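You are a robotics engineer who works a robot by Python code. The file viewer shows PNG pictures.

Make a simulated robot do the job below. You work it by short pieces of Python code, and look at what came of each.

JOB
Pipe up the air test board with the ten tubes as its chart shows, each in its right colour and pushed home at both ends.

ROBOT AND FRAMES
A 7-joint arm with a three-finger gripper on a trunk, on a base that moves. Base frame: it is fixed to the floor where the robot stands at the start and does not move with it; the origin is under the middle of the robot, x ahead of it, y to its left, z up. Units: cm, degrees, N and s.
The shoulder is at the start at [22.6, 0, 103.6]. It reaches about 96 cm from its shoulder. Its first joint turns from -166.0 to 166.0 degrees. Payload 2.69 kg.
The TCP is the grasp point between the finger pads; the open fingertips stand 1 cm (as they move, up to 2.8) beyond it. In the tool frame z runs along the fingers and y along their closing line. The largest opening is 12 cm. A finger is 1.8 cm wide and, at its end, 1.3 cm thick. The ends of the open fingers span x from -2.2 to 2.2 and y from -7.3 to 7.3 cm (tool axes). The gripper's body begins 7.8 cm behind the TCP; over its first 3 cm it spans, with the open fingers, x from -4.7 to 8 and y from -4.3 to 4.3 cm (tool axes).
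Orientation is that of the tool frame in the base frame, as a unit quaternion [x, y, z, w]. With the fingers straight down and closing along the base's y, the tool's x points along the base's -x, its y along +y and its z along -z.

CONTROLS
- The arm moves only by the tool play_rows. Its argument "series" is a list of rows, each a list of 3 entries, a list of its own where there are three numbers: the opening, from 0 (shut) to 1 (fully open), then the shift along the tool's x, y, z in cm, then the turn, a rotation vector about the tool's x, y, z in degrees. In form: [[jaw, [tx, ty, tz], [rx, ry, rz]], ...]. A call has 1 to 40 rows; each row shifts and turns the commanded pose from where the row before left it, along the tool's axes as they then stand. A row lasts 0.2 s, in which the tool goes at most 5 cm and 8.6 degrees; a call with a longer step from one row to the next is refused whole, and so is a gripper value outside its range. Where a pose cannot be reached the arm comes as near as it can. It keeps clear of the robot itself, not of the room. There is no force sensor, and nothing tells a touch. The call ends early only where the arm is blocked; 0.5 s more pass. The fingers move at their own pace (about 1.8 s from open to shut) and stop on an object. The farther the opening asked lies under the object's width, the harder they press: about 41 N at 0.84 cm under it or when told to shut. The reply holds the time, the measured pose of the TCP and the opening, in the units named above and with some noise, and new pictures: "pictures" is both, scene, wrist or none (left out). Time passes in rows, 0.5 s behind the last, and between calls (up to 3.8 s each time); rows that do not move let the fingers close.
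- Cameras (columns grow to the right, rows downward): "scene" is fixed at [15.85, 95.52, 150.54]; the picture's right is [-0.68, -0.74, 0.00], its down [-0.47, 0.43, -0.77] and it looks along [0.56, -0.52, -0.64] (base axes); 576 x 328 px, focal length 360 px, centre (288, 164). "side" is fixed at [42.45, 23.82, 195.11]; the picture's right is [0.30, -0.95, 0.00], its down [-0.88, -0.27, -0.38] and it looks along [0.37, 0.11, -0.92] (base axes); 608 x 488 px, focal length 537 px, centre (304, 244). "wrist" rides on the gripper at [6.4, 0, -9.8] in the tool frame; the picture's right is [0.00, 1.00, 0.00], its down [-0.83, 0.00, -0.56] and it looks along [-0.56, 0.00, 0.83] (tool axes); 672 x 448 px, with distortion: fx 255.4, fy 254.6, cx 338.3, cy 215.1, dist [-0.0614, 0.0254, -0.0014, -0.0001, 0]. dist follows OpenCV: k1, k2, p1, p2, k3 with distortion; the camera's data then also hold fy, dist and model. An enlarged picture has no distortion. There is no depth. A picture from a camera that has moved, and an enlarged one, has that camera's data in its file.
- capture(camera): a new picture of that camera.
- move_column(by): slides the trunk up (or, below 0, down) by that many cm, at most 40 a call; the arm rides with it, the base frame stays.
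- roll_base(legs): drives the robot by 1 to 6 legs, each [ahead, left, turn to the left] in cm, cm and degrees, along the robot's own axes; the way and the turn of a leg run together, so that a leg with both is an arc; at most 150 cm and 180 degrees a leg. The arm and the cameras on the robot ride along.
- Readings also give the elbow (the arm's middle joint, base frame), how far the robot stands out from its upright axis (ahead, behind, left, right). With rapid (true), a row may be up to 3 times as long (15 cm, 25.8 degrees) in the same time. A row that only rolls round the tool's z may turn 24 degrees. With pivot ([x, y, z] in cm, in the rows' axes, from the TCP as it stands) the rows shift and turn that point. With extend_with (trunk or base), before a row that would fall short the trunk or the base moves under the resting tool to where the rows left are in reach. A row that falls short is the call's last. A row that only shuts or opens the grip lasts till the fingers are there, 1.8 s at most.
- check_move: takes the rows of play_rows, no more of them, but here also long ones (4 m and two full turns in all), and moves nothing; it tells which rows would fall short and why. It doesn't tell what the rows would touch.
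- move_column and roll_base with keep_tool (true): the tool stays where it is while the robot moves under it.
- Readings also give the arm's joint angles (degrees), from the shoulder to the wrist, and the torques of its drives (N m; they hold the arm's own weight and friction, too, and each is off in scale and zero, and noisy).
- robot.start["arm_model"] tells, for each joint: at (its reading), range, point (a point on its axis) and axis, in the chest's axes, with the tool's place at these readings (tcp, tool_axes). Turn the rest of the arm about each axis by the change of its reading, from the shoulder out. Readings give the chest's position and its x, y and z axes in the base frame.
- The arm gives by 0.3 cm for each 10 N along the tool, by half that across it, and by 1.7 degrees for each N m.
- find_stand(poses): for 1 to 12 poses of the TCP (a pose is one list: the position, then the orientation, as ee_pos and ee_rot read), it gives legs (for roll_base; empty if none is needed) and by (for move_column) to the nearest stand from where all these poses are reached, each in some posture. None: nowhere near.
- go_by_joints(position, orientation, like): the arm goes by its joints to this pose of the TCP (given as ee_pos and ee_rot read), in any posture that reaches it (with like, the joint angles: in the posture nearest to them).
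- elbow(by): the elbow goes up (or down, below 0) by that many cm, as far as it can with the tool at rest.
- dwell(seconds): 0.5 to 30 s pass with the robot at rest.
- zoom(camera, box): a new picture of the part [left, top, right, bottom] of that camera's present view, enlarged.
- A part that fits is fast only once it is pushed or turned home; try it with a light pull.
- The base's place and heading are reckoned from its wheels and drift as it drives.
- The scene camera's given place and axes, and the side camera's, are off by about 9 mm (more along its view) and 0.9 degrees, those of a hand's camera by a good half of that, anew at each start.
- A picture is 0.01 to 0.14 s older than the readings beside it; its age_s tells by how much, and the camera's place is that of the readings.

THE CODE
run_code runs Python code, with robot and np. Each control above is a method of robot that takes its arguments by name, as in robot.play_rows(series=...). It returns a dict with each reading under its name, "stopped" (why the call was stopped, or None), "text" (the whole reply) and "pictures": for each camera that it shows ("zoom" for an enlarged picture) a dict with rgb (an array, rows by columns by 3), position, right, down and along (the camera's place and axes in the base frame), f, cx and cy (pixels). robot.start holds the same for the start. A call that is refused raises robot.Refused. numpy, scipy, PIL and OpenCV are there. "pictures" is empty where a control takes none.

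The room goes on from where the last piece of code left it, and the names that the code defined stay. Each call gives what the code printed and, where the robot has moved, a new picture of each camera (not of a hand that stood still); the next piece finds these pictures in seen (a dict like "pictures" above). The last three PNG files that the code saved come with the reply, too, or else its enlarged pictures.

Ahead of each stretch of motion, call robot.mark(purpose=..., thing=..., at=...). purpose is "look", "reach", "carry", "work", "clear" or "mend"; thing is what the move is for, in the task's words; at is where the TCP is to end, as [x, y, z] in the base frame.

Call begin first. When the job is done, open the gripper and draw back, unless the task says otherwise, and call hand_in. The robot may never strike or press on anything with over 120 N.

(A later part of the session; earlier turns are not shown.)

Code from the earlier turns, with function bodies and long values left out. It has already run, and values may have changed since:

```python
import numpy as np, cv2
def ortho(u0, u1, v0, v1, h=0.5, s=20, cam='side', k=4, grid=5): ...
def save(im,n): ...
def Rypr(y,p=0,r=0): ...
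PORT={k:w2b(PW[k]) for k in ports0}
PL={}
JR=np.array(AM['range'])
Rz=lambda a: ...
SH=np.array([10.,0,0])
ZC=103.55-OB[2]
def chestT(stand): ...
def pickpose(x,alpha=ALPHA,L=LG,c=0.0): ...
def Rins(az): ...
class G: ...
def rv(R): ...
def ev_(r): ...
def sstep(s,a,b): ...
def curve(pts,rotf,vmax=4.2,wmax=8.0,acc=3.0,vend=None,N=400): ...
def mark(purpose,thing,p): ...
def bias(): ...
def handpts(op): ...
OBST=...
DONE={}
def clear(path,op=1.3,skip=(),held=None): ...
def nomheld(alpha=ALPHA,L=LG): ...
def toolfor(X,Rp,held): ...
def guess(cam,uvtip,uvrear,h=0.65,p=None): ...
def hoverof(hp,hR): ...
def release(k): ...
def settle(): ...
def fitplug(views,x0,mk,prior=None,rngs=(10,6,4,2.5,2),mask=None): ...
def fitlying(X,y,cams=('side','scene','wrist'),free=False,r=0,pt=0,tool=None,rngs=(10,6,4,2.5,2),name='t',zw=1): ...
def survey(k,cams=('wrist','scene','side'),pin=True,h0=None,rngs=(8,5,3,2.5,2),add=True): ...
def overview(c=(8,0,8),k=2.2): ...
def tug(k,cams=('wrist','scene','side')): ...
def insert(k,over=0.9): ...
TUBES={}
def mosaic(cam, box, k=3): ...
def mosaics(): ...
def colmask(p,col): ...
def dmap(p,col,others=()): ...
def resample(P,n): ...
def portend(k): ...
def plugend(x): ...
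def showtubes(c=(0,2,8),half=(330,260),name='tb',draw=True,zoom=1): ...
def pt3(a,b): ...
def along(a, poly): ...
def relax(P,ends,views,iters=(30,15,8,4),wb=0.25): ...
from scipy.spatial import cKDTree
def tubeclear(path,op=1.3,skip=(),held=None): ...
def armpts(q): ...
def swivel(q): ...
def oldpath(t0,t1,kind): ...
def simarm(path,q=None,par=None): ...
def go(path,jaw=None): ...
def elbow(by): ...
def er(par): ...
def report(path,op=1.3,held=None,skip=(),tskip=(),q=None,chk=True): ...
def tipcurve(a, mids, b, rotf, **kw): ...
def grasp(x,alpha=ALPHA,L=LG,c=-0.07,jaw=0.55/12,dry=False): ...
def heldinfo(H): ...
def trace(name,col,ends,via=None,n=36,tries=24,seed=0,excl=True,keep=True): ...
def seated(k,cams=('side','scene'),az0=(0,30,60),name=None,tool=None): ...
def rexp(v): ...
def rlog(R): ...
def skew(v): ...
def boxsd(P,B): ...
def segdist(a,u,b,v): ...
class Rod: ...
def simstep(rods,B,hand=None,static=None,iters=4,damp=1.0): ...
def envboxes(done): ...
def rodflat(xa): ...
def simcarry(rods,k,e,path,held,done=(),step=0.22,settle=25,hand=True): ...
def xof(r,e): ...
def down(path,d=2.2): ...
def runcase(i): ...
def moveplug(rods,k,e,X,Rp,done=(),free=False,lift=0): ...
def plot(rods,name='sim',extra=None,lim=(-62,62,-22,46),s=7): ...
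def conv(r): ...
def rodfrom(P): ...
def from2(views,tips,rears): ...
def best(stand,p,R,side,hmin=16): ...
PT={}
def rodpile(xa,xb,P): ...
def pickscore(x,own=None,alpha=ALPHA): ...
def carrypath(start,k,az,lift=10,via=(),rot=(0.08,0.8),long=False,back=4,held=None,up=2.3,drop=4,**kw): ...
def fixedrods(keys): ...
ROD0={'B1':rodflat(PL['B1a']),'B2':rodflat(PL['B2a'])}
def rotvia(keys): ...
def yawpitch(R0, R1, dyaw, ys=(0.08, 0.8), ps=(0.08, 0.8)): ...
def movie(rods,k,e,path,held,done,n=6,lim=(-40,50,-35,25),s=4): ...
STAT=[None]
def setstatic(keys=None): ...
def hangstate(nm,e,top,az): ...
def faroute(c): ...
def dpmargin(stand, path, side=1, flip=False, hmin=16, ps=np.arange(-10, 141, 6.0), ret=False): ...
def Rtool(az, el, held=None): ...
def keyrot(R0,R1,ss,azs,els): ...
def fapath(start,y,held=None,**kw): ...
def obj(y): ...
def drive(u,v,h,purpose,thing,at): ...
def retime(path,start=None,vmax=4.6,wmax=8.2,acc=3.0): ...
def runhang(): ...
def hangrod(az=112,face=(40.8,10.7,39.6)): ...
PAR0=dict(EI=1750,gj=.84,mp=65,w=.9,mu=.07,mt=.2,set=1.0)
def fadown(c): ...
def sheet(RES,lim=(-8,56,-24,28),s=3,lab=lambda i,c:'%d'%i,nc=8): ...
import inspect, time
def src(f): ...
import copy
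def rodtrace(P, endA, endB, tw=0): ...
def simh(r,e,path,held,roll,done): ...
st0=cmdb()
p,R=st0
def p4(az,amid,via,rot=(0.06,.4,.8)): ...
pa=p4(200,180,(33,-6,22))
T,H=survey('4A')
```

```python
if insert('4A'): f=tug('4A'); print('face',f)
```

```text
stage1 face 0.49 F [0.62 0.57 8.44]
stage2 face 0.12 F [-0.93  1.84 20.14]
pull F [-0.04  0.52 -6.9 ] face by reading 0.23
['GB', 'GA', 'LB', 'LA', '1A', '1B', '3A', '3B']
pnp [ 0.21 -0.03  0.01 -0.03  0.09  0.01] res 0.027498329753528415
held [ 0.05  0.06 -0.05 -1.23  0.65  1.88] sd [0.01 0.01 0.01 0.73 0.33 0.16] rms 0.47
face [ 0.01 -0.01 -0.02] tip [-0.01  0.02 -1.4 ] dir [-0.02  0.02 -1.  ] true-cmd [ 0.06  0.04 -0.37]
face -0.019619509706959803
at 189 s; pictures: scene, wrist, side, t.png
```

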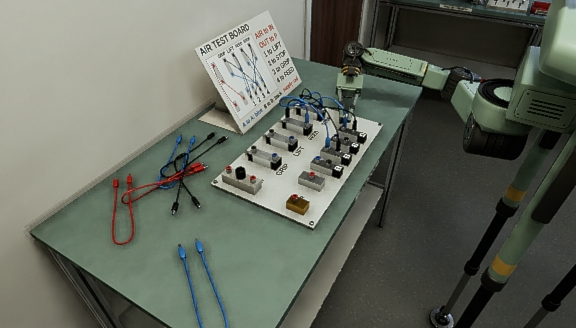

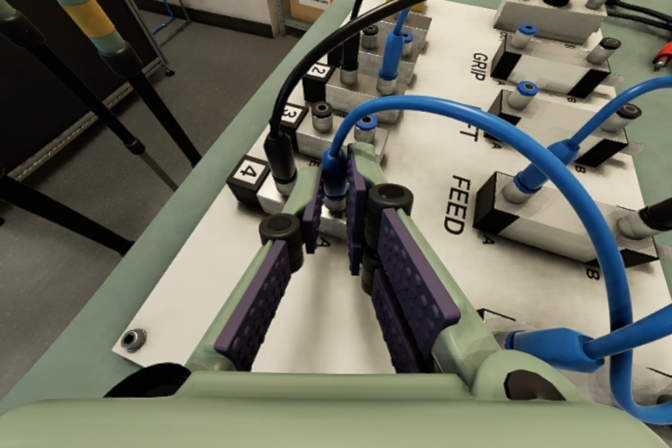

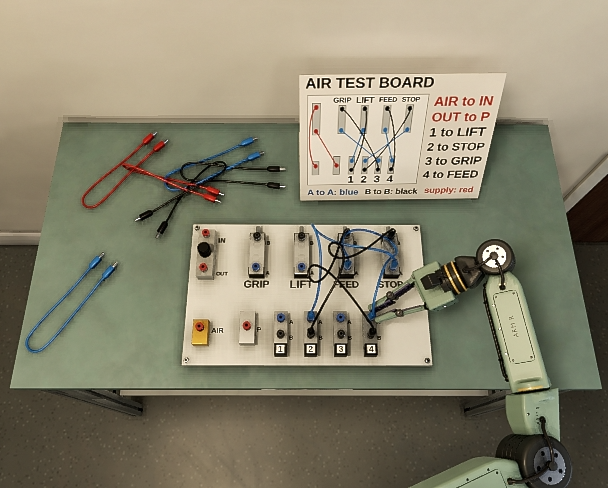

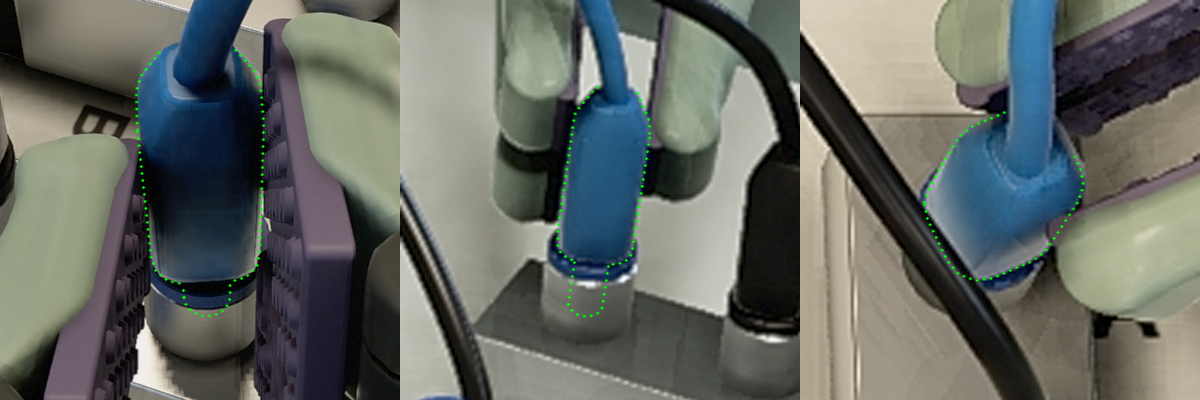

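```python
DONE['4A']='B2a'
mosaics(); P=trace('B2','B',(portend('FA'),portend('4A')),via=[(8,6,11.5),(9,11,11),(14,12.5,10),(19,9,9.5),(17,5,11),(13.5,-1,13),(13,-5,11.5)])
for k,c,e in [('B3','B',('SA','2A')),('K2','K',('FB','4B')),('K1','K',('SB','2B'))]:
    Pk=TUBES[k]; ee=e if np.linalg.norm(Pk[0]-PORT[e[0]])<5 else e[::-1]; trace(k,c,(portend(ee[0]),portend(ee[1])),tries=0)
showtubes((0,2,8))
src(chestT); print(ZC,SH,PL.keys())
def insp(k,az,up=1): return toolfor(PORT[k]+[0,0,up],Rins(az),nomheld())
def lyp(u,v,az): return pickpose(np.array([u,v,.65,az-180,0,0.]))
TASK={'B1b':lyp(-43.2,5.7,235),'1A100':insp('1A',100),'LA55':insp('LA',55),'LA30':insp('LA',30),'LB55':insp('LB',55),'LB30':insp('LB',30),'LB10':insp('LB',10),'GB90':insp('GB',90),'GB45':insp('GB',45),'GA45':insp('GA',45),'GA10':insp('GA',10),'3A':insp('3A',103),'IN30':insp('IN',30),'OUT45':insp('OUT',45),'AIR90':insp('AIR',90),'K3a':lyp(-38.5,17.9,29),'K4b':lyp(-6.4,26.3,173),'B4a':lyp(-13.3,39.2,208),'R1':lyp(-35,38,227),'W':lyp(-35,-7,0),'NW1':lyp(-22,33,-45),'NW2':lyp(-30,33,-55),'NW3':lyp(-38,20,-30)}
print(' '*22,' '.join('%5s'%k for k in TASK))
for st in [(-20,-58,90,0),(-30,-58,90,0),(-40,-58,90,0),(-50,-58,90,0),(-30,-58,90,12),(-40,-58,90,12),(-50,-58,90,12),(-50,-56,65,0),(-50,-56,65,12),(-60,-56,60,12)]:
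    print('%-22s'%str(st),' '.join('%5d'%best(np.array(st,float),*t,1) for t in TASK.values()))
```

```text
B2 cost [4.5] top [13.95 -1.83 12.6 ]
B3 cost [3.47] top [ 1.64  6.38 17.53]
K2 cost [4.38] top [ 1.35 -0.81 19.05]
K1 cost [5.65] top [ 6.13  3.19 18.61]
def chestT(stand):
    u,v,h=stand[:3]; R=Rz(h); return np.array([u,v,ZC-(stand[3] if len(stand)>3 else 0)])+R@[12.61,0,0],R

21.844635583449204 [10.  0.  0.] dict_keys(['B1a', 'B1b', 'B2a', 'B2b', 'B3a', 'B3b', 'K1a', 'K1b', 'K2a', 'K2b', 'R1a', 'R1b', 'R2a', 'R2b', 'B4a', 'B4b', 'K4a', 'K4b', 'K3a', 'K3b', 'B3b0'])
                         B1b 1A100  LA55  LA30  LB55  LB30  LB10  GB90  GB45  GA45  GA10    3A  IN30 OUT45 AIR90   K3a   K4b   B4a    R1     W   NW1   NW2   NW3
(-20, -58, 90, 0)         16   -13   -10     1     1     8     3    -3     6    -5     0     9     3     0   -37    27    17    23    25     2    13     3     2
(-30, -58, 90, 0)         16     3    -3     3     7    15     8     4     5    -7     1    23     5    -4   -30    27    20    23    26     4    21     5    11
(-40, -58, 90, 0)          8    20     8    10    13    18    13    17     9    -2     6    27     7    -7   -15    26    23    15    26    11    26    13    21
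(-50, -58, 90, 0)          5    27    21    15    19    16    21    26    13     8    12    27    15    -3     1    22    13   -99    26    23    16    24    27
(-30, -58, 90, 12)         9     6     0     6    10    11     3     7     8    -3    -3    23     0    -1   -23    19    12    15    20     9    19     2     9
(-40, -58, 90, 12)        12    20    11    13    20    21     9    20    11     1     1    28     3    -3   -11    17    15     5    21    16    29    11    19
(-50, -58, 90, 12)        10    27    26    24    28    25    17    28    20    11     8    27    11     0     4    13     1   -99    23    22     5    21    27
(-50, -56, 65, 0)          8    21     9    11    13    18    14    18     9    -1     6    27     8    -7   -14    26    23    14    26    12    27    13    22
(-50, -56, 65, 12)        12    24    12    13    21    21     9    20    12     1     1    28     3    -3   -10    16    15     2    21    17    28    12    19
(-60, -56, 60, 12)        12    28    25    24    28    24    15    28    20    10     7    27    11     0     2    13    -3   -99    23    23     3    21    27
at 189 s; pictures: tb.png
```

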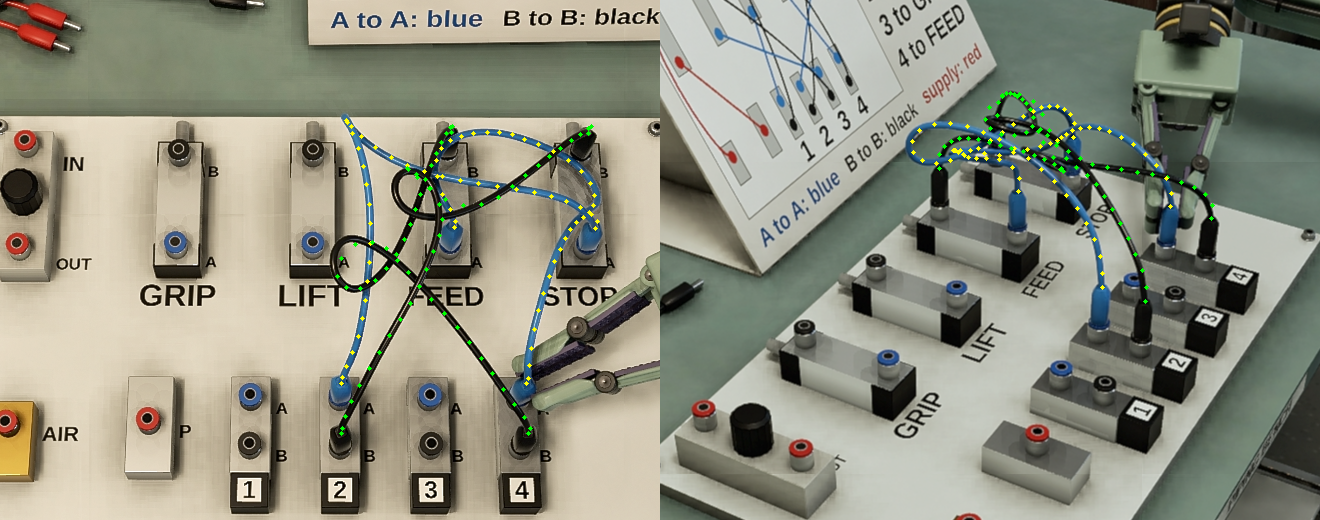

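```python
print(' '*22,' '.join('%5s'%k for k in TASK))
for st in [(-40,-58,90,-10),(-45,-58,90,-10),(-45,-58,90,-20),(-45,-58,90,0),(-45,-58,90,6),(-45,-62,90,0),(-45,-62,90,6),(-40,-64,90,0),(-40,-64,90,6),(-35,-66,90,0),(-35,-66,90,6),(-45,-70,90,0),(-45,-78,90,0),(-45,-78,90,6),(-35,-80,90,0)]:
    print('%-22s'%str(st),' '.join('%5d'%best(np.array(st,float),*t,1) for t in TASK.values()))
print(G.last['text'])
```

```text
B1b 1A100  LA55  LA30  LB55  LB30  LB10  GB90  GB45  GA45  GA10    3A  IN30 OUT45 AIR90   K3a   K4b   B4a    R1     W   NW1   NW2   NW3
(-40, -58, 90, -10)        9    24    -4     7    -3    11    19    14     5    -1    11    25    12    -2    -9    26    26    13    25    13    26    17    24
(-45, -58, 90, -10)        7    25    -1     5     0    11    21    20     2    -6    14    26    14    -1    -2    26    23     3    25    18    25    22    26
(-45, -58, 90, -20)       14    17     2    -2    -3     3    16    17    -5    -7    13    14    14    -3     8    16     8   -99    16    22    10    18    22
(-45, -58, 90, 0)          6    23    16    15    16    17    17    25    13     2     8    26    11    -6    -6    24    24     6    26    17    27    19    27
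(-45, -58, 90, 6)          7    22    16    16    24    21    16    25    13     3     7    27     9    -5    -6    19    20     2    26    18    27    17    26
(-45, -62, 90, 0)         13    27    16    16    16    18    18    26    15     8     9    26    12     0    -5    22    -1   -99    27    23     9    22    27
(-45, -62, 90, 6)         14    26    20    21    25    21    17    26    20     8     8    27    11     0    -5    18   -99   -99    25    24     5    20    27
(-40, -64, 90, 0)         18    23    13    17    13    19    15    25    16     7     8    26    10     2   -12    23    -8   -99    17    21    11    19    25
(-40, -64, 90, 6)         16    23    16    20    23    22    14    25    19     7     5    26     8     3   -11    19   -99   -99    14    22     8    18    24
(-35, -66, 90, 0)         20    15    11    19    13    20    14    21    18     7     6    27    10     6   -16    24   -99   -99    -6    20    11    18    22
(-35, -66, 90, 6)         16    16    13    18    22    19    11    22    21     8     3    26     6     6   -16    19   -99   -99   -99    22     7    15    21
(-45, -70, 90, 0)         23    27    16    18    17    20    22    27    17    15    12    26    17    14     0   -99   -99   -99   -99    27   -99   -99    26
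(-45, -78, 90, 0)         26    27    18    20    21    22    26    27    19    17    16    27    21    19     9   -99   -99   -99   -99    27   -99   -99     6
(-45, -78, 90, 6)         22    26    25    21    26    22    23    26    22    21    13    27    18    22     9   -99   -99   -99   -99    27   -99   -99     1
(-35, -80, 90, 0)         24    26    16    21    19    23    22    27    20    19    13    26    18    18     1   -99   -99   -99   -99    27   -99   -99     6
t: 188.8
ee_pos: [75.66, 15.27, 89.77]
ee_rot: [0.382, 0.764, 0.24, -0.462]
opening: 1.27
joint angles: [76.2, 79.2, -82.3, 88.2, -37.6, 101.7, -88.8]
joint torques: [0.8, 17.65, 9.85, 2.52, 3.54, -0.06, -0.19]
elbow: [54.2, -14.7, 96.67]
joints allow a turn about the tool's z of: [300.0, -90.0]
trunk travel left (down, up): [-60.8, 0.5]
robot x, y, heading: [12.09, 8.35, 15.9]
stands out: [75.5, 30.6, 30.6, 40.1]
chest position: [24.36, 11.83, 102.91]
chest axes: [[0.9618, 0.2739, -0.0005], [-0.2739, 0.9618, 0.0], [0.0005, 0.0001, 1.0]]
at 189 s; pictures: none, as the robot has not moved
```

```python
setstatic(['B3','K2','K1','B2']); Rod.par=PAR0; print(PAR0,PL['B1a'],PL['B1b'])
held=nomheld()
def carry2(start,az0,k,az,vias,ss=(.06,.8),es=None,amid=None,up=2.3,back=5,drop=4,lift=8,held=None,**kw):
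    # pick attitude (az0,118) -> insert attitude (az,28), heading turned the way az-az0 says
    p,R=start; gp,gR=toolfor(PORT[k]+[0,0,up],Rins(az),held or nomheld()); a=Rz(az)[:,0]; es=es or ss
    e0=rv(Rtool(az0,118).T@R); e1=rv(Rtool(az,28).T@gR)
    def f(s):
        w=sstep(s,*ss); v=sstep(s,*es); return Rtool(az0+(az-az0)*w,118-90*v)@ev_(e0*(1-w)+e1*w)
    return curve([p,p+[0,0,lift],*[np.array(v,float) for v in vias],gp-a*back+[0,0,drop],gp+[0,0,1],gp],f,**{**dict(vmax=3.4,wmax=7.9),**kw})
RES=[]; t0=time.time()
for e in 'ab':
    x=PL['B1'+e]; st0=pickpose(x); az0=x[3]+180
    for k,az,vias in [('LA',50,[(-30,3,18),(-16,0,18)]),('LA',50,[(-30,14,22),(-14,10,22)]),('LA',50,[(-30,-4,30),(-14,-6,24)]),('1A',100,[(-30,-2,16),(-16,-9,16)]),('1A',100,[(-30,-2,26),(-12,-9,24)]),('1A',60,[(-30,-2,16),(-16,-9,16)])]:
        pa=carry2(st0,az0,k,az,vias); r=copy.deepcopy(ROD0['B1']); 
        simcarry([r],0,e,[st0]+down(pa),held,DONE); o='b' if e=='a' else 'a'; xo=xof(r,o)
        print(e,k,az,vias[0],len(pa),xo.round(0),pickscore(xo,r.nodes())); RES.append(((e,k,az),r,xo))
print(time.time()-t0)
sheet(RES,lim=(-52,12,-22,26),s=3.4,lab=lambda i,c:str(c),nc=6)
```

```text
{'EI': 1750, 'gj': 0.84, 'mp': 65, 'w': 0.9, 'mu': 0.07, 'mt': 0.2, 'set': 1.0} [-46.48   8.     0.65  55.23  -0.01   0.02] [-43.19   5.71   0.65  55.34  -0.02   0.  ]
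a LA 50 (-30, 3, 18) 37 [ -30.    5.    1. -143.   20.   40.] ((0.76, 'board'), (np.float64(4.8), 'own'), 12.0)
a LA 50 (-30, 14, 22) 38 [ -30.   12.    1. -167.   11.   -4.] ((0.1, 'board'), (np.float64(5.2), 'own'), 10)
a LA 50 (-30, -4, 30) 39 [ -30.    7.    1. -155.   28.   38.] ((0.98, 'board'), (np.float64(5.1), 'own'), 12.0)
a 1A 100 (-30, -2, 16) 32 [-28.   5.   1. 119.  14.  14.] ((0.09, 'board'), (np.float64(5.0), 'own'), -10)
a 1A 100 (-30, -2, 26) 34 [-28.   4.   1. 120.  16.  20.] ((0.16, 'board'), (np.float64(5.0), 'own'), -10)
a 1A 60 (-30, -2, 16) 36 [-28.   9.   1. 115.   9.  26.] ((0.02, 'board'), (np.float64(5.0), 'own'), -10)
b LA 50 (-30, 3, 18) 37 [-32.  22.   1. 124.  15.   4.] ((0.88, 'table'), (np.float64(4.7), 'own'), 4.422445021329884)
b LA 50 (-30, 14, 22) 38 [-25.  29.   1. 117.   1.  -3.] ((4.33, 'IN'), (np.float64(4.9), 'own'), 0)
b LA 50 (-30, -4, 30) 39 [-34.  17.   1. 138.  14.   2.] ((0.77, 'table'), (np.float64(4.8), 'own'), 2.4516436403143405)
b 1A 100 (-30, -2, 16) 32 [-35.  10.   1. 138.   1.  21.] ((2.49, 'OUT'), (np.float64(4.9), 'own'), 0)
b 1A 100 (-30, -2, 26) 34 [-33.  10.   1. 134.   1.  12.] ((2.32, 'knob'), (np.float64(5.0), 'own'), 0)
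b 1A 60 (-30, -2, 16) 35 [-33.  14.   1. 125.   1.  -3.] ((2.03, 'OUT'), (np.float64(4.9), 'own'), 0)
26.556994438171387
Traceback (most recent call last):
  File "code120", line 19, in <module>
    sheet(RES,lim=(-52,12,-22,26),s=3.4,lab=lambda i,c:str(c),nc=6)
    ~~~~~^^^^^^^^^^^^^^^^^^^^^^^^^^^^^^^^^^^^^^^^^^^^^^^^^^^^^^^^^^
  File "code96", line 14, in sheet
    im=plot(r if isinstance(r,list) else [r],None,extra=list(TUBES.values()),lim=lim,s=s)[:int((lim[3]-lim[2])*s),:int((lim[1]-lim[0])*s)].copy(); cv2.putText(im,lab(i,c),(2,10),0,.4,(255,0,0)); ims.append(im)
       ~~~~^^^^^^^^^^^^^^^^^^^^^^^^^^^^^^^^^^^^^^^^^^^^^^^^^^^^^^^^^^^^^^^^^^^^^^^^^^^^^^
  File "code65", line 9, in plot
    u0,u1,v0,v1=lim; W=int((u1-u0)*s); H=int((v1-v0)*s); im=np.full((H+32*s,W+H,3),235,np.uint8)
                                                            ~~~~~~~^^^^^^^^^^^^^^^^^^^^^^^^^^^^^
TypeError: 'float' object cannot be interpreted as an integer
at 189 s; pictures: none, as the robot has not moved
```

```python
sheet(RES,lim=(-52,12,-22,36),s=4,lab=lambda i,c:str(c),nc=6)
im=ortho(-60,2,-18,45,s=14); save(im,'o')
```

```text
at 189 s; pictures: sim.png, o.png
```

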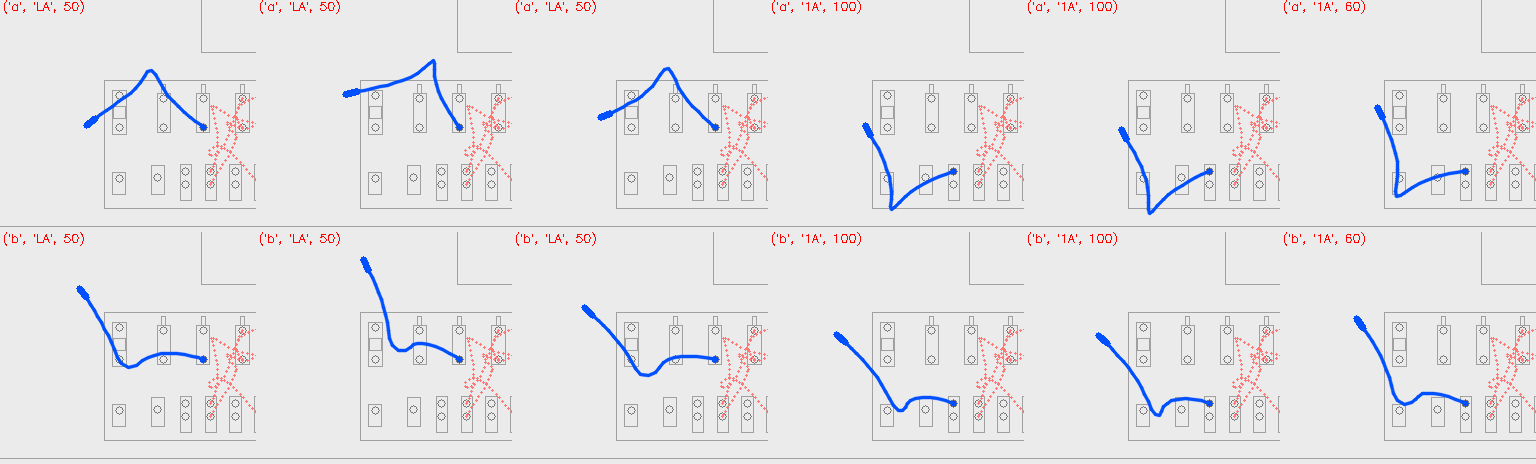

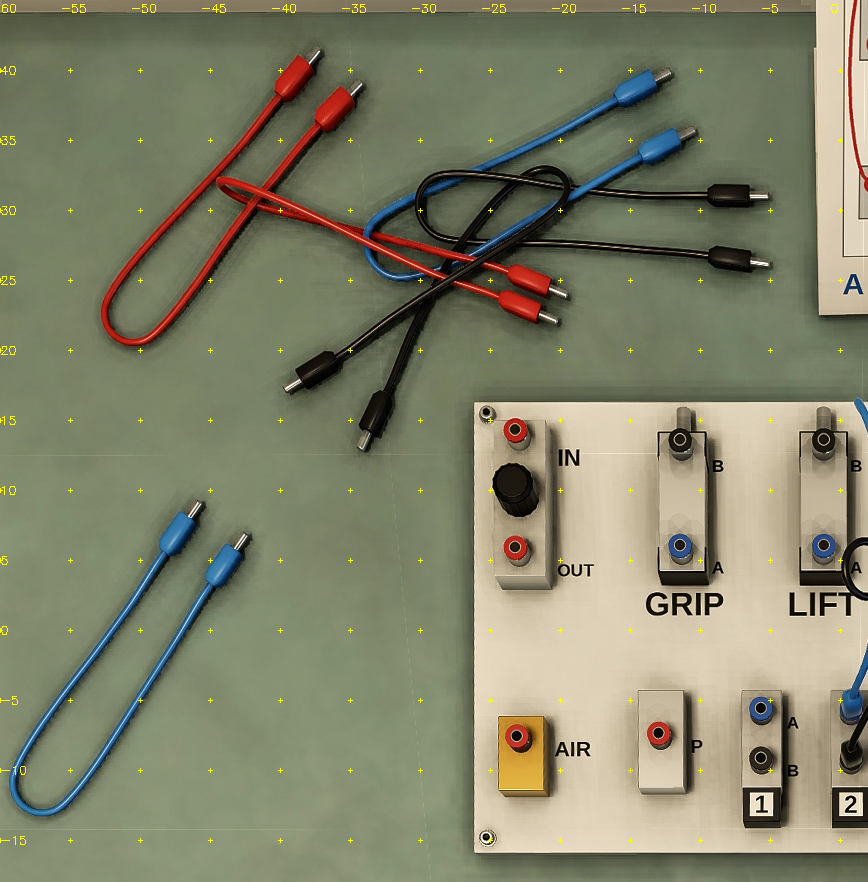

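```python
import os
print(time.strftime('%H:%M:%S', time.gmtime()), os.cpu_count())
PILEP=np.vstack([resample(P,80) for P in PT.values()]+[np.array([PL[k][:3]+Rypr(*PL[k][3:6])[:,0]*s for s in (-3,-1.5,0,1.4)]) for k in PL if k[:2] in PT]); PILET=cKDTree(PILEP)
RES=[]; t0=time.time()
e='b'; x=PL['B1b']; st0=pickpose(x); az0=x[3]+180
for k,az,vias,ss,lift in [('1A',100,[(-34,-8,14),(-18,-16,15)],(.06,.8),6),('1A',100,[(-36,-12,20),(-18,-20,18)],(.06,.8),8),('1A',100,[(-36,-4,34),(-16,-14,30)],(.06,.8),14),('1A',100,[(-30,-8,12),(-14,-16,15)],(.3,.9),5),
   ('1A',100,[(-30,-8,14),(-10,-18,17)],(.06,.6),5),('1A',100,[(-28,-12,14),(-4,-22,17)],(.2,.8),5),
   ('LA',50,[(-34,-8,14),(-18,-12,17)],(.06,.8),6),('LA',50,[(-36,-12,20),(-14,-16,20)],(.06,.8),8),('LA',50,[(-30,-10,14),(-8,-18,19)],(.3,.9),5),('LA',60,[(-36,-8,34),(-16,-14,30)],(.06,.8),14)]:
    pa=carry2(st0,az0,k,az,vias,ss=ss,lift=lift); r=copy.deepcopy(ROD0['B1']); 
    simcarry([r],0,e,[st0]+down(pa),held,DONE); xo=xof(r,'a')
    print(k,az,vias,len(pa),xo.round(0),pickscore(xo,r.nodes())[0],'pile',PILET.query(xo[:3])[0].round(1)); RES.append(((e,k,az),r,xo))
print(time.time()-t0)
sheet(RES,lim=(-52,12,-22,36),s=4,lab=lambda i,c:str(c),nc=5)
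```

```text
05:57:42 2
Traceback (most recent call last):
  File "code122", line 12, in <module>
    print(k,az,vias,len(pa),xo.round(0),pickscore(xo,r.nodes())[0],'pile',PILET.query(xo[:3])[0].round(1)); RES.append(((e,k,az),r,xo))
                                                                          ^^^^^^^^^^^^^^^^^^^^^^^^^^^^
AttributeError: 'float' object has no attribute 'round'
at 189 s; pictures: none, as the robot has not moved
```

```python
RES=[]; t0=time.time()
for k,az,vias,ss,lift in [('1A',100,[(-34,-8,14),(-18,-16,15)],(.06,.8),6),('1A',100,[(-36,-12,20),(-18,-20,18)],(.06,.8),8),('1A',100,[(-36,-4,34),(-16,-14,30)],(.06,.8),14),('1A',100,[(-30,-8,12),(-14,-16,15)],(.3,.9),5),
   ('1A',100,[(-30,-8,14),(-10,-18,17)],(.06,.6),5),('1A',100,[(-28,-12,14),(-4,-22,17)],(.2,.8),5),
   ('LA',50,[(-34,-8,14),(-18,-12,17)],(.06,.8),6),('LA',50,[(-36,-12,20),(-14,-16,20)],(.06,.8),8),('LA',50,[(-30,-10,14),(-8,-18,19)],(.3,.9),5),('LA',60,[(-36,-8,34),(-16,-14,30)],(.06,.8),14)]:
    pa=carry2(st0,az0,k,az,vias,ss=ss,lift=lift); r=copy.deepcopy(ROD0['B1']); 
    simcarry([r],0,e,[st0]+down(pa),held,DONE); xo=xof(r,'a')
    print(k,az,vias,len(pa),xo.round(0),pickscore(xo,r.nodes())[0],'pile',round(PILET.query(xo[:3])[0],1)); RES.append(((e,k,az),r,xo))
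print(time.time()-t0)
sheet(RES,lim=(-52,12,-22,36),s=4,lab=lambda i,c:str(c),nc=5)
```

```text
1A 100 [(-34, -8, 14), (-18, -16, 15)] 32 [-35.   6.   1. 130.   3.  -1.] (4.81, 'OUT') pile 6.6
1A 100 [(-36, -12, 20), (-18, -20, 18)] 34 [-36.   5.   1. 134.   1.  -2.] (5.17, 'airb') pile 8.3
1A 100 [(-36, -4, 34), (-16, -14, 30)] 36 [-32.   7.   1. 123.   4.  -0.] (2.8, 'board') pile 6.0
1A 100 [(-30, -8, 12), (-14, -16, 15)] 33 [-36.   4.   1. 136.   1.  -2.] (5.26, 'airb') pile 9.0
1A 100 [(-30, -8, 14), (-10, -18, 17)] 34 [-33.   7.   1. 125.   3.  -0.] (3.46, 'board') pile 5.6
1A 100 [(-28, -12, 14), (-4, -22, 17)] 35 [-35.   2.   1. 131.   1.  -2.] (3.16, 'AIR') pile 10.9
LA 50 [(-34, -8, 14), (-18, -12, 17)] 37 [-37.  13.   1. 151.  13.  -1.] (0.65, 'table') pile 2.8
LA 50 [(-36, -12, 20), (-14, -16, 20)] 39 [-36.  10.   1. 156.  14.  -1.] (0.71, 'table') pile 3.5
LA 50 [(-30, -10, 14), (-8, -18, 19)] 40 [-38.   4.   1. 169.   4.  10.] (3.26, 'OUT') pile 9.9
LA 60 [(-36, -8, 34), (-16, -14, 30)] 40 [-35.  11.   1. 151.  14.   0.] (0.72, 'table') pile 1.6
23.31255841255188
at 189 s; pictures: sim.png
```

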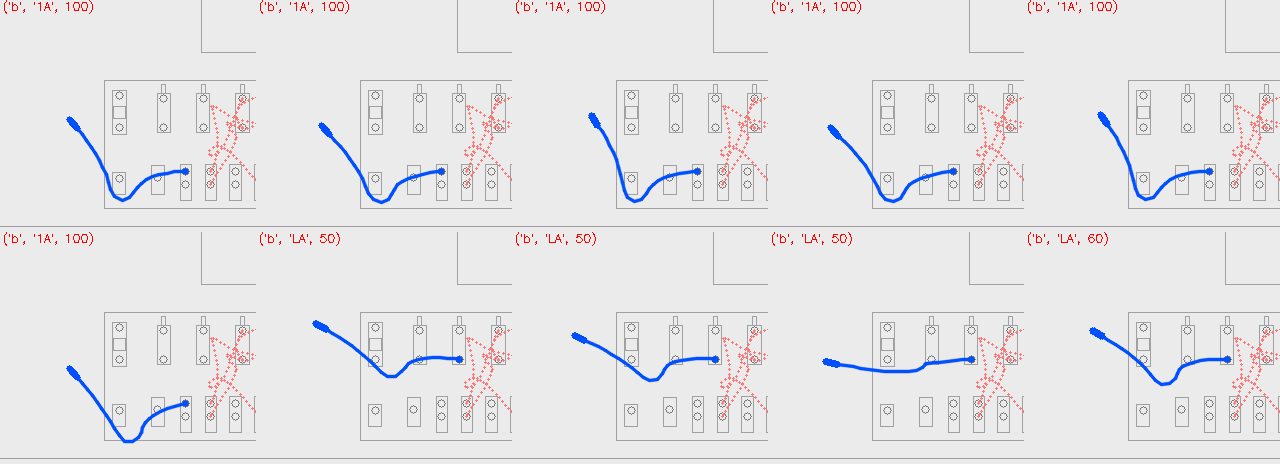

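```python
def second(r,e,k,az,vias,done,settle=True,**kw):
    r=copy.deepcopy(r); xo=xof(r,e); X,Rp=r.plug(e); hp,hR=pickpose(xo); hd=(hR.T@(X-hp),hR.T@Rp)
    az0=(xo[3]+180+90)%360-90; pa=carry2((hp,hR),az0,k,az,vias,**kw); simcarry([r],0,e,[(hp,hR)]+down(pa),hd,done)
    if settle:
        B=envboxes(done)
        for i in range(40): simstep([r],B,static=STAT[0],iters=4)
    return r,pa
def accessd(N,keys=(('LB',40),('GB',70),('GA',60),('1B',92),('3A',103),('3B',95))):
    t=cKDTree(resample(N,150)); out=[]
    for k,az in keys:
        d=9
        for up,bk in((0,0),(2.3,0),(4,4)):
            p,R=insp(k,az,up); d=min(d,t.query(handpts(1.3)@R.T+p-Rz(az)[:,0]*bk)[0].min()-.25,t.query(PORT[k]+np.outer([0,2,4,6,8],[0,0,1]))[0].min()-.5)
        out.append('%s %.1f'%(k,d))
    return ' '.join(out)
R1_=RES[3][1]; R2b_=RES[8][1]; OUT2=[]
for r0,k,az,vias in [(R1_,'LA',20,[(-28,2,16),(-14,0,15)]),(R1_,'LA',50,[(-28,2,16),(-14,-2,15)]),(R1_,'LA',20,[(-28,6,24),(-12,4,24)]),(R1_,'LA',50,[(-28,6,24),(-10,0,26)]),(R1_,'LA',30,[(-28,-4,16),(-14,-4,15)]),(R1_,'LA',10,[(-28,10,16),(-12,12,15)]),
    (R2b_,'1A',100,[(-28,0,16),(-14,-12,15)]),(R2b_,'1A',60,[(-28,0,16),(-16,-10,15)]),(R2b_,'1A',100,[(-28,0,24),(-10,-12,26)]),(R2b_,'1A',20,[(-28,0,16),(-16,-8,15)])]:
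    r,pa=second(r0,'a',k,az,vias,DONE); N=r.nodes(); print(k,az,vias,'top',N[N[:,2].argmax()].round(0),accessd(N)); OUT2.append(((k,az),r,None))
sheet(OUT2,lim=(-32,22,-24,26),s=5,lab=lambda i,c:str(c),nc=5)
```

```text
LA 20 [(-28, 2, 16), (-14, 0, 15)] top [-16.   1.  22.] LB -0.1 GB -0.1 GA 1.1 1B 2.6 3A 9.0 3B 9.0
LA 50 [(-28, 2, 16), (-14, -2, 15)] top [-15.   1.  20.] LB -0.1 GB -0.1 GA 1.8 1B 2.6 3A 9.0 3B 9.0
LA 20 [(-28, 6, 24), (-12, 4, 24)] top [-16.   1.  22.] LB -0.1 GB -0.1 GA 1.1 1B 2.6 3A 9.0 3B 9.0
LA 50 [(-28, 6, 24), (-10, 0, 26)] top [-15.   1.  20.] LB -0.1 GB -0.1 GA 1.8 1B 2.6 3A 9.0 3B 9.0
LA 30 [(-28, -4, 16), (-14, -4, 15)] top [-16.   1.  22.] LB -0.2 GB -0.1 GA 1.3 1B 2.6 3A 9.0 3B 9.0
LA 10 [(-28, 10, 16), (-12, 12, 15)] top [-15.   0.  23.] LB -0.2 GB -0.1 GA 1.0 1B 2.6 3A 9.0 3B 9.0
1A 100 [(-28, 0, 16), (-14, -12, 15)] top [-12.   4.  25.] LB -0.1 GB -0.1 GA 2.7 1B 2.6 3A 9.0 3B 9.0
1A 60 [(-28, 0, 16), (-16, -10, 15)] top [-13.   5.  24.] LB -0.2 GB 0.0 GA 3.1 1B 2.6 3A 9.0 3B 9.0
1A 100 [(-28, 0, 24), (-10, -12, 26)] top [-12.   4.  25.] LB -0.1 GB -0.1 GA 2.7 1B 2.6 3A 9.0 3B 9.0
1A 20 [(-28, 0, 16), (-16, -8, 15)] top [-14.   5.  22.] LB -0.1 GB -0.1 GA 2.6 1B 2.6 3A 9.0 3B 9.0
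at 189 s; pictures: sim.png
```

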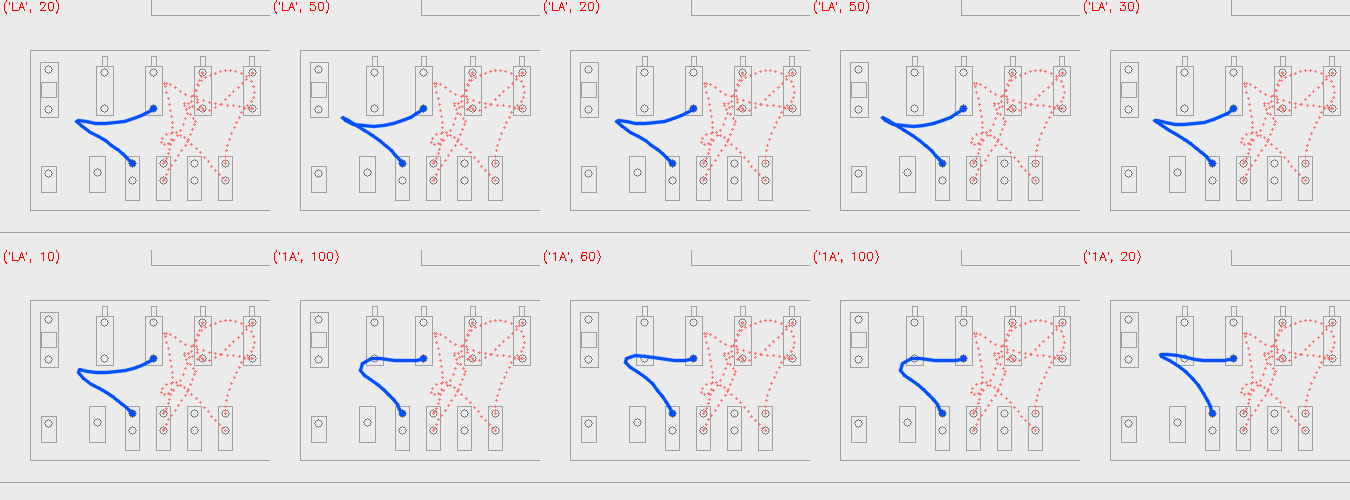

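```python
def accessm(N):
    t=cKDTree(resample(N,150)); out={}
    for k,azs in (('LB',(10,30,50)),('GB',(10,40,70)),('GA',(10,35,60)),('1B',(92,)),('3A',(103,))):
        o=[]
        for az in azs:
            d=9
            for up,bk in((0,0),(2.3,0),(4,4)):
                p,R=insp(k,az,up); d=min(d,t.query(handpts(1.3)@R.T+p-Rz(az)[:,0]*bk)[0].min()-.25,t.query(PORT[k]+np.outer([0,2,4,6,8],[0,0,1]))[0].min()-.5)
            o.append(round(float(d)))
        out[k]=o
    return out
t0=time.time(); FIRST={}
for e,k,az,vias,ss,lift in [('b','1A',100,[(-30,-8,12),(-14,-16,15)],(.3,.9),5),('b','1A',75,[(-30,-8,12),(-16,-14,15)],(.3,.9),5),('a','1A',105,[(-34,-10,12),(-14,-18,15)],(.3,.9),5),('a','LA',40,[(-34,-8,14),(-12,-12,19)],(.3,.9),5),('b','LA',50,[(-30,-10,14),(-8,-18,19)],(.3,.9),5)]:
    x=PL['B1'+e]; st0=pickpose(x); pa=carry2(st0,x[3]+180,k,az,vias,ss=ss,lift=lift); r=copy.deepcopy(ROD0['B1']); simcarry([r],0,e,[st0]+down(pa),held,DONE); o='b' if e=='a' else 'a'; xo=xof(r,o)
    print(e,k,az,xo.round(0),pickscore(xo,r.nodes())[0]); FIRST[(e,k,az)]=r
OUT2=[]
for (e,k1,az1),r0 in FIRST.items():
    o='b' if e=='a' else 'a'
    for k,az,vias,kw in ([('LA',20,[(-26,2,18),(-12,2,16)],{}),('LA',20,[(-24,0,36),(-8,2,40)],dict(drop=12,back=6)),('LA',55,[(-24,-4,36),(-2,-8,40)],dict(drop=12,back=8))] if k1=='1A' else [('1A',95,[(-28,0,16),(-14,-12,15)],{}),('1A',75,[(-24,0,36),(-8,-8,40)],dict(drop=12,back=6)),('1A',105,[(-24,-6,30),(6,-16,32)],dict(drop=10,back=6))]):
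        r,pa=second(r0,o,k,az,vias,DONE,**kw); N=r.nodes(); print((e,k1,az1),k,az,vias[0],'top',N[N[:,2].argmax()].round(0),accessm(N)); OUT2.append(((e,k1,az1,az),r,None))
sheet(OUT2,lim=(-32,22,-24,26),s=4,lab=lambda i,c:str(c),nc=6); print(time.time()-t0)
```

```text
b 1A 100 [-36.   4.   1. 136.   1.  -2.] (5.26, 'airb')
b 1A 75 [-39.   7.   1. 152.   1. -21.] (4.26, 'OUT')
a 1A 105 [-30.  -2.   1. 130.  15.  30.] (0.82, 'table')
a LA 40 [-31.   8.   1. 143.   6.  24.] (1.88, 'board')
b LA 50 [-38.   4.   1. 169.   4.  10.] (3.26, 'OUT')
('b', '1A', 100) LA 20 (-26, 2, 18) top [-16.   1.  22.] {'LB': [2, 0, 0], 'GB': [5, 1, 0], 'GA': [1, 1, 1], '1B': [3], '3A': [9]}
('b', '1A', 100) LA 20 (-24, 0, 36) top [-16.   1.  22.] {'LB': [2, 0, 0], 'GB': [5, 1, 0], 'GA': [1, 1, 1], '1B': [3], '3A': [9]}
('b', '1A', 100) LA 55 (-24, -4, 36) top [-15.   1.  20.] {'LB': [2, 0, 0], 'GB': [3, 0, 0], 'GA': [1, 1, 2], '1B': [3], '3A': [9]}
('b', '1A', 75) LA 20 (-26, 2, 18) top [-16.   1.  22.] {'LB': [2, 0, 0], 'GB': [4, 1, 0], 'GA': [1, 0, 1], '1B': [3], '3A': [9]}
('b', '1A', 75) LA 20 (-24, 0, 36) top [-16.   1.  22.] {'LB': [2, 0, 0], 'GB': [4, 1, 0], 'GA': [1, 0, 1], '1B': [3], '3A': [9]}
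('b', '1A', 75) LA 55 (-24, -4, 36) top [-15.   1.  20.] {'LB': [1, 0, 0], 'GB': [3, 0, 0], 'GA': [0, 1, 2], '1B': [3], '3A': [9]}
('a', '1A', 105) LA 20 (-26, 2, 18) top [-15.   2.  21.] {'LB': [2, 0, 0], 'GB': [6, 3, 0], 'GA': [2, 1, 1], '1B': [3], '3A': [9]}
('a', '1A', 105) LA 20 (-24, 0, 36) top [-15.   2.  21.] {'LB': [2, 0, 0], 'GB': [6, 3, 0], 'GA': [2, 1, 1], '1B': [3], '3A': [9]}
('a', '1A', 105) LA 55 (-24, -4, 36) top [-14.   3.  22.] {'LB': [0, 0, 0], 'GB': [5, 1, 0], 'GA': [3, 4, 3], '1B': [3], '3A': [9]}
('a', 'LA', 40) 1A 95 (-28, 0, 16) top [ 9. -4. 22.] {'LB': [5, 4, 2], 'GB': [9, 9, 7], 'GA': [9, 8, 7], '1B': [3], '3A': [5]}
('a', 'LA', 40) 1A 75 (-24, 0, 36) top [ 9. -4. 23.] {'LB': [5, 4, 2], 'GB': [9, 9, 7], 'GA': [9, 8, 7], '1B': [3], '3A': [6]}
('a', 'LA', 40) 1A 105 (-24, -6, 30) top [10. -7. 18.] {'LB': [5, 4, 2], 'GB': [9, 9, 7], 'GA': [9, 8, 7], '1B': [3], '3A': [0]}
('b', 'LA', 50) 1A 95 (-28, 0, 16) top [-12.   4.  25.] {'LB': [4, 0, 0], 'GB': [7, 3, 0], 'GA': [4, 3, 3], '1B': [3], '3A': [9]}
('b', 'LA', 50) 1A 75 (-24, 0, 36) top [-12.   5.  24.] {'LB': [3, 0, 0], 'GB': [6, 2, 0], 'GA': [3, 3, 3], '1B': [3], '3A': [9]}
('b', 'LA', 50) 1A 105 (-24, -6, 30) top [-12.   4.  25.] {'LB': [4, 0, 0], 'GB': [8, 4, 0], 'GA': [4, 3, 3], '1B': [3], '3A': [9]}
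41.02569031715393
at 189 s; pictures: sim.png
```

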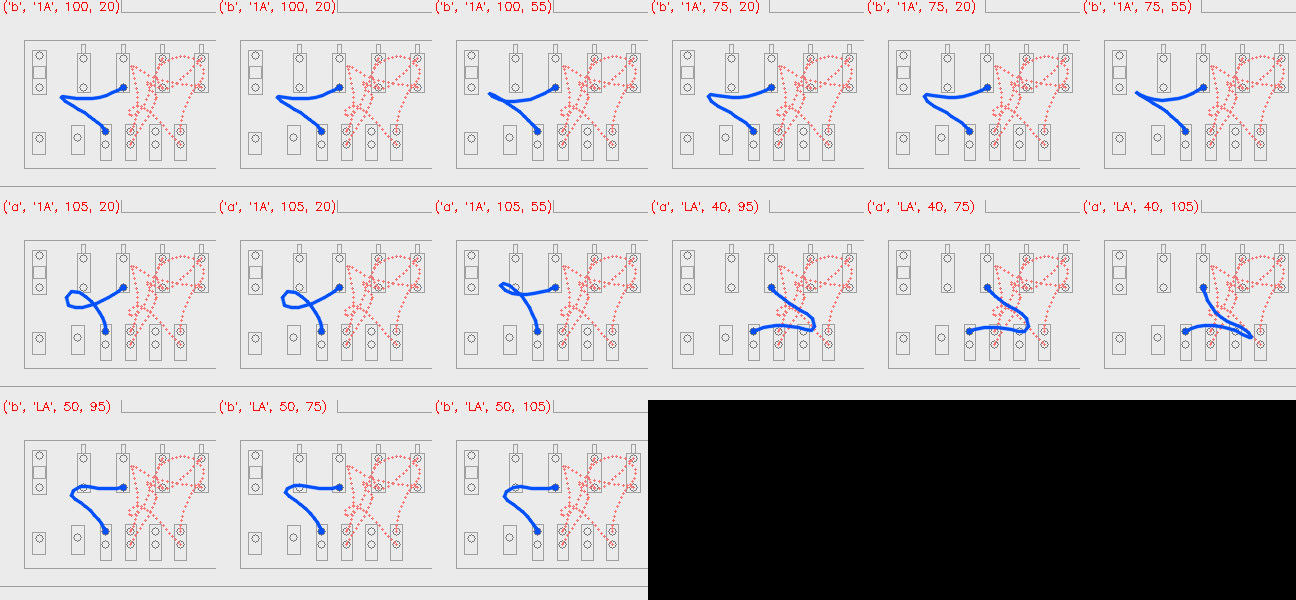

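```python
t0=time.time(); RES=[]; x=PL['B1a']; st0=pickpose(x)
PARS=[PAR0,{**PAR0,'mu':.2,'mt':.4},{**PAR0,'mp':35,'mu':.12,'mt':.3}]
for az,vias,ss,lift,kw in [(40,[(-34,-8,14),(-12,-12,19)],(.3,.9),5,{}),(40,[(-36,-14,14),(-14,-20,17)],(.3,.9),5,{}),(50,[(-36,-12,12),(-10,-18,16)],(.4,.95),4,{}),(20,[(-34,-8,14),(-18,-8,16)],(.1,.8),5,{}),(40,[(-40,-10,22),(-20,-14,20)],(.06,.6),8,{}),(40,[(-34,0,14),(-18,-4,15)],(.3,.9),5,{})]:
    pa=carry2(st0,x[3]+180,'LA',az,vias,ss=ss,lift=lift,**kw); rs=[]; print(az,vias,len(pa))
    for par in PARS:
        Rod.par=par; r=rodflat(PL['B1a']); simcarry([r],0,'a',[st0]+down(pa),held,DONE); xo=xof(r,'b'); print('    ',xo.round(0),pickscore(xo,r.nodes())[0]); rs.append(r)
    RES.append((az,rs,None))
Rod.par=PAR0
sheet(RES,lim=(-52,12,-22,36),s=4,lab=lambda i,c:str(c),nc=6); print(time.time()-t0)
```

```text
40 [(-34, -8, 14), (-12, -12, 19)] 41
     [-31.   8.   1. 143.   6.  24.] (1.88, 'board')
     [ -35.    5.    1. -167.   14.   -1.] (0.73, 'table')
     [-31.   8.   1. 141.   6.  30.] (1.69, 'board')
40 [(-36, -14, 14), (-14, -20, 17)] 42
     [-33.   6.   1. 160.   4.  13.] (2.68, 'knob')
     [-37.   2.   1. 179.   2.   2.] (2.17, 'OUT')
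     [-33.   5.   1. 163.   6.   0.] (2.91, 'knob')
50 [(-36, -12, 12), (-10, -18, 16)] 41
     [-33.   7.   1. 155.   2.  26.] (2.35, 'knob')
     [-36.   2.   1. 177.   1. -11.] (2.04, 'OUT')
     [-33.   7.   1. 156.   3.  23.] (2.56, 'knob')
20 [(-34, -8, 14), (-18, -8, 16)] 41
     [-28.  18.   1. 129.  20.  25.] (1.1, 'table')
     [-38.  10.   1. 167.  11.  -4.] (0.54, 'table')
     [-28.  17.   1. 129.  27.  27.] (1.04, 'board')
40 [(-40, -10, 22), (-20, -14, 20)] 42
     [-31.   8.   1. 139.   6.  22.] (1.44, 'board')
     [-35.   5.   1. 170.   3.   2.] (2.3, 'OUT')
     [-28.   7.   1. 153.  32. -44.] (0.67, 'board')
40 [(-34, 0, 14), (-18, -4, 15)] 39
     [-29.  16.   1. 122.  14.  -3.] (0.3, 'board')
     [-36.  10.   1. 158.   5.  -3.] (1.78, 'knob')
     [-29.  15.   1. 122.  17. -16.] (0.44, 'table')
33.4633367061615
at 189 s; pictures: sim.png
```

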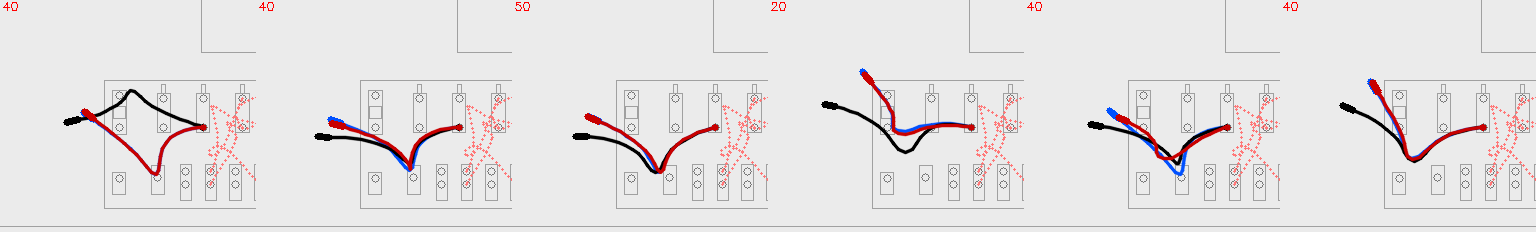

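```python
t0=time.time(); RES=[]; x=PL['B1b']; st0=pickpose(x); STL=np.array([-45,-60,90,.2])
for az,vias,ss,lift,kw in [(50,[(-30,-10,14),(-8,-18,19)],(.3,.9),5,{}),(55,[(-30,-8,13),(-12,-14,17)],(.2,.85),5,{}),(55,[(-32,-10,12),(-14,-14,15)],(.15,.85),4,{}),(60,[(-30,-6,14),(-12,-10,17)],(.2,.85),5,{}),(45,[(-32,-10,12),(-14,-12,16)],(.2,.9),4,{})]:
    pa=carry2(st0,x[3]+180,'LA',az,vias,ss=ss,lift=lift,**kw); rs=[]; print(az,vias,len(pa),'arm',[round(dpmargin(STL+[0,dv,0,0],pa)) for dv in (2,0,-4)],'env',min(clear(pa[3:-3],1.3,held=held)),'tubes',min(tubeclear(pa,1.3)))
    for par in PARS:
        Rod.par=par; r=rodflat(PL['B1a']); simcarry([r],0,'b',[st0]+down(pa),held,DONE); xo=xof(r,'a'); print('    ',xo.round(0),pickscore(xo,r.nodes())[0],round(PILET.query(xo[:3])[0],1)); rs.append(r)
    RES.append((az,rs,None))
Rod.par=PAR0
sheet(RES,lim=(-52,12,-22,36),s=4,lab=lambda i,c:str(c),nc=5); print(time.time()-t0)
```

```text
50 [(-30, -10, 14), (-8, -18, 19)] 40 arm [-5, -2, 4] env (4.81, 'LA') tubes (3.3, 'K2')
     [-38.   4.   1. 169.   4.  10.] (3.26, 'OUT') 9.9
     [-38.   4.   1. 171.   8.   5.] (0.54, 'table') 10.2
     [-37.   4.   1. 169.  10.  32.] (0.61, 'table') 9.3
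55 [(-30, -8, 13), (-12, -14, 17)] 38 arm [-1, 2, 7] env (4.13, 'AIR') tubes (3.4, 'K2')
     [-37.   7.   1. 163.   2.  -3.] (1.78, 'knob') 6.0
     [-39.   6.   1. 165.   8.  19.] (0.49, 'table') 8.7
     [-39.   9.   1. 161.   9. -34.] (0.6, 'table') 6.7
55 [(-32, -10, 12), (-14, -14, 15)] 37 arm [-2, 1, 6] env (3.75, 'AIR') tubes (3.4, 'K2')
     [-37.   7.   1. 163.   2.  -3.] (1.81, 'knob') 6.0
     [-39.   6.   1. 166.   8.  25.] (4.51, 'knob') 8.7
     [-40.   9.   1. 160.  12. -39.] (0.74, 'table') 7.0
60 [(-30, -6, 14), (-12, -10, 17)] 37 arm [1, 4, 10] env (4.79, 'LA') tubes (2.9, 'K2')
     [-36.  10.   1. 155.  14.  -0.] (0.7, 'table') 3.3
     [-39.   8.   1. 171.  13.  -2.] (0.67, 'table') 7.0
     [-36.  11.   1. 155.  15.  -2.] (0.78, 'table') 2.8
45 [(-32, -10, 12), (-14, -12, 16)] 38 arm [-3, 0, 6] env (3.74, 'AIR') tubes (4.4, 'K2')
     [-38.   7.   1. 166.   4.  -3.] (2.3, 'knob') 6.9
     [-39.   6.   1. 165.   8.  18.] (4.67, 'knob') 8.8
     [-37.   9.   1. 161.  16.  -5.] (0.84, 'table') 4.5
39.087467432022095
at 189 s; pictures: sim.png
```

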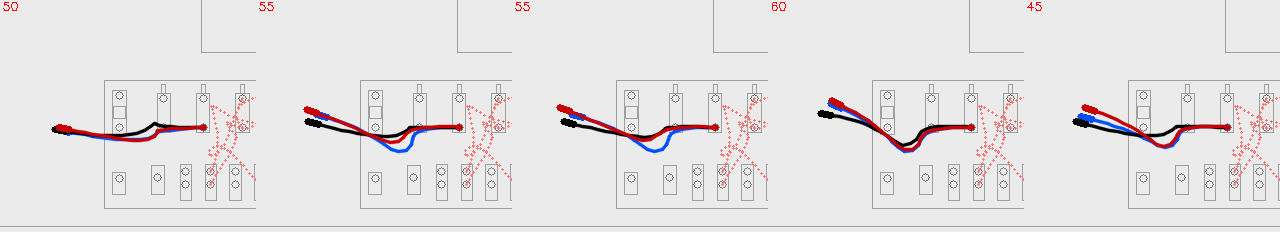

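```python
def movie2(rods,k,e,path,held,done,n=6,lim=(-56,12,-26,30),s=4,op=1.3,name='sim',settle=25):
    ims=[]; idx=np.linspace(0,len(path)-1,n+1).round().astype(int)
    for a,b in zip(idx[:-1],idx[1:]):
        simcarry(rods,k,e,path[a:b+1],held,done,settle=3 if b<len(path)-1 else settle); p,R=path[b]
        im=plot(rods,None,lim=lim,s=s,extra=[handpts(op)[::3]@R.T+p]); ims.append(im[:,:int((lim[1]-lim[0])*s)].copy())
    if name: save(np.hstack(ims),name)
    return np.hstack(ims)
x=PL['B1a']; st0=pickpose(x); rows=[]
for az,vias,ss,lift in [(45,[(-36,-14,14),(-14,-20,17)],(.3,.9),5),(65,[(-36,-8,14),(-14,-14,17)],(.3,.9),5)]:
    pa=carry2(st0,x[3]+180,'LA',az,vias,ss=ss,lift=lift); r=rodflat(PL['B1a']); rows.append(movie2([r],0,'a',[st0]+down(pa),held,DONE,name=None)); print(xof(r,'b'))
    for az2 in (95,):
        r2,pa=second(r,'b','1A',az2,[(-28,0,16),(-14,-12,15)],DONE); N=r2.nodes(); print('top',N[N[:,2].argmax()].round(0),accessm(N))
save(np.vstack(rows),'sim')
```

```text
[-33.06   6.48   0.68 157.56   3.58  17.88]
top [ 9. -4. 23.] {'LB': [5, 4, 2], 'GB': [9, 9, 7], 'GA': [9, 8, 7], '1B': [3], '3A': [5]}
[-29.16   5.89   0.67 146.2    9.68 -24.66]
top [ 6. -5. 25.] {'LB': [5, 4, 2], 'GB': [9, 9, 7], 'GA': [9, 8, 7], '1B': [3], '3A': [7]}
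at 189 s; pictures: sim.png
```

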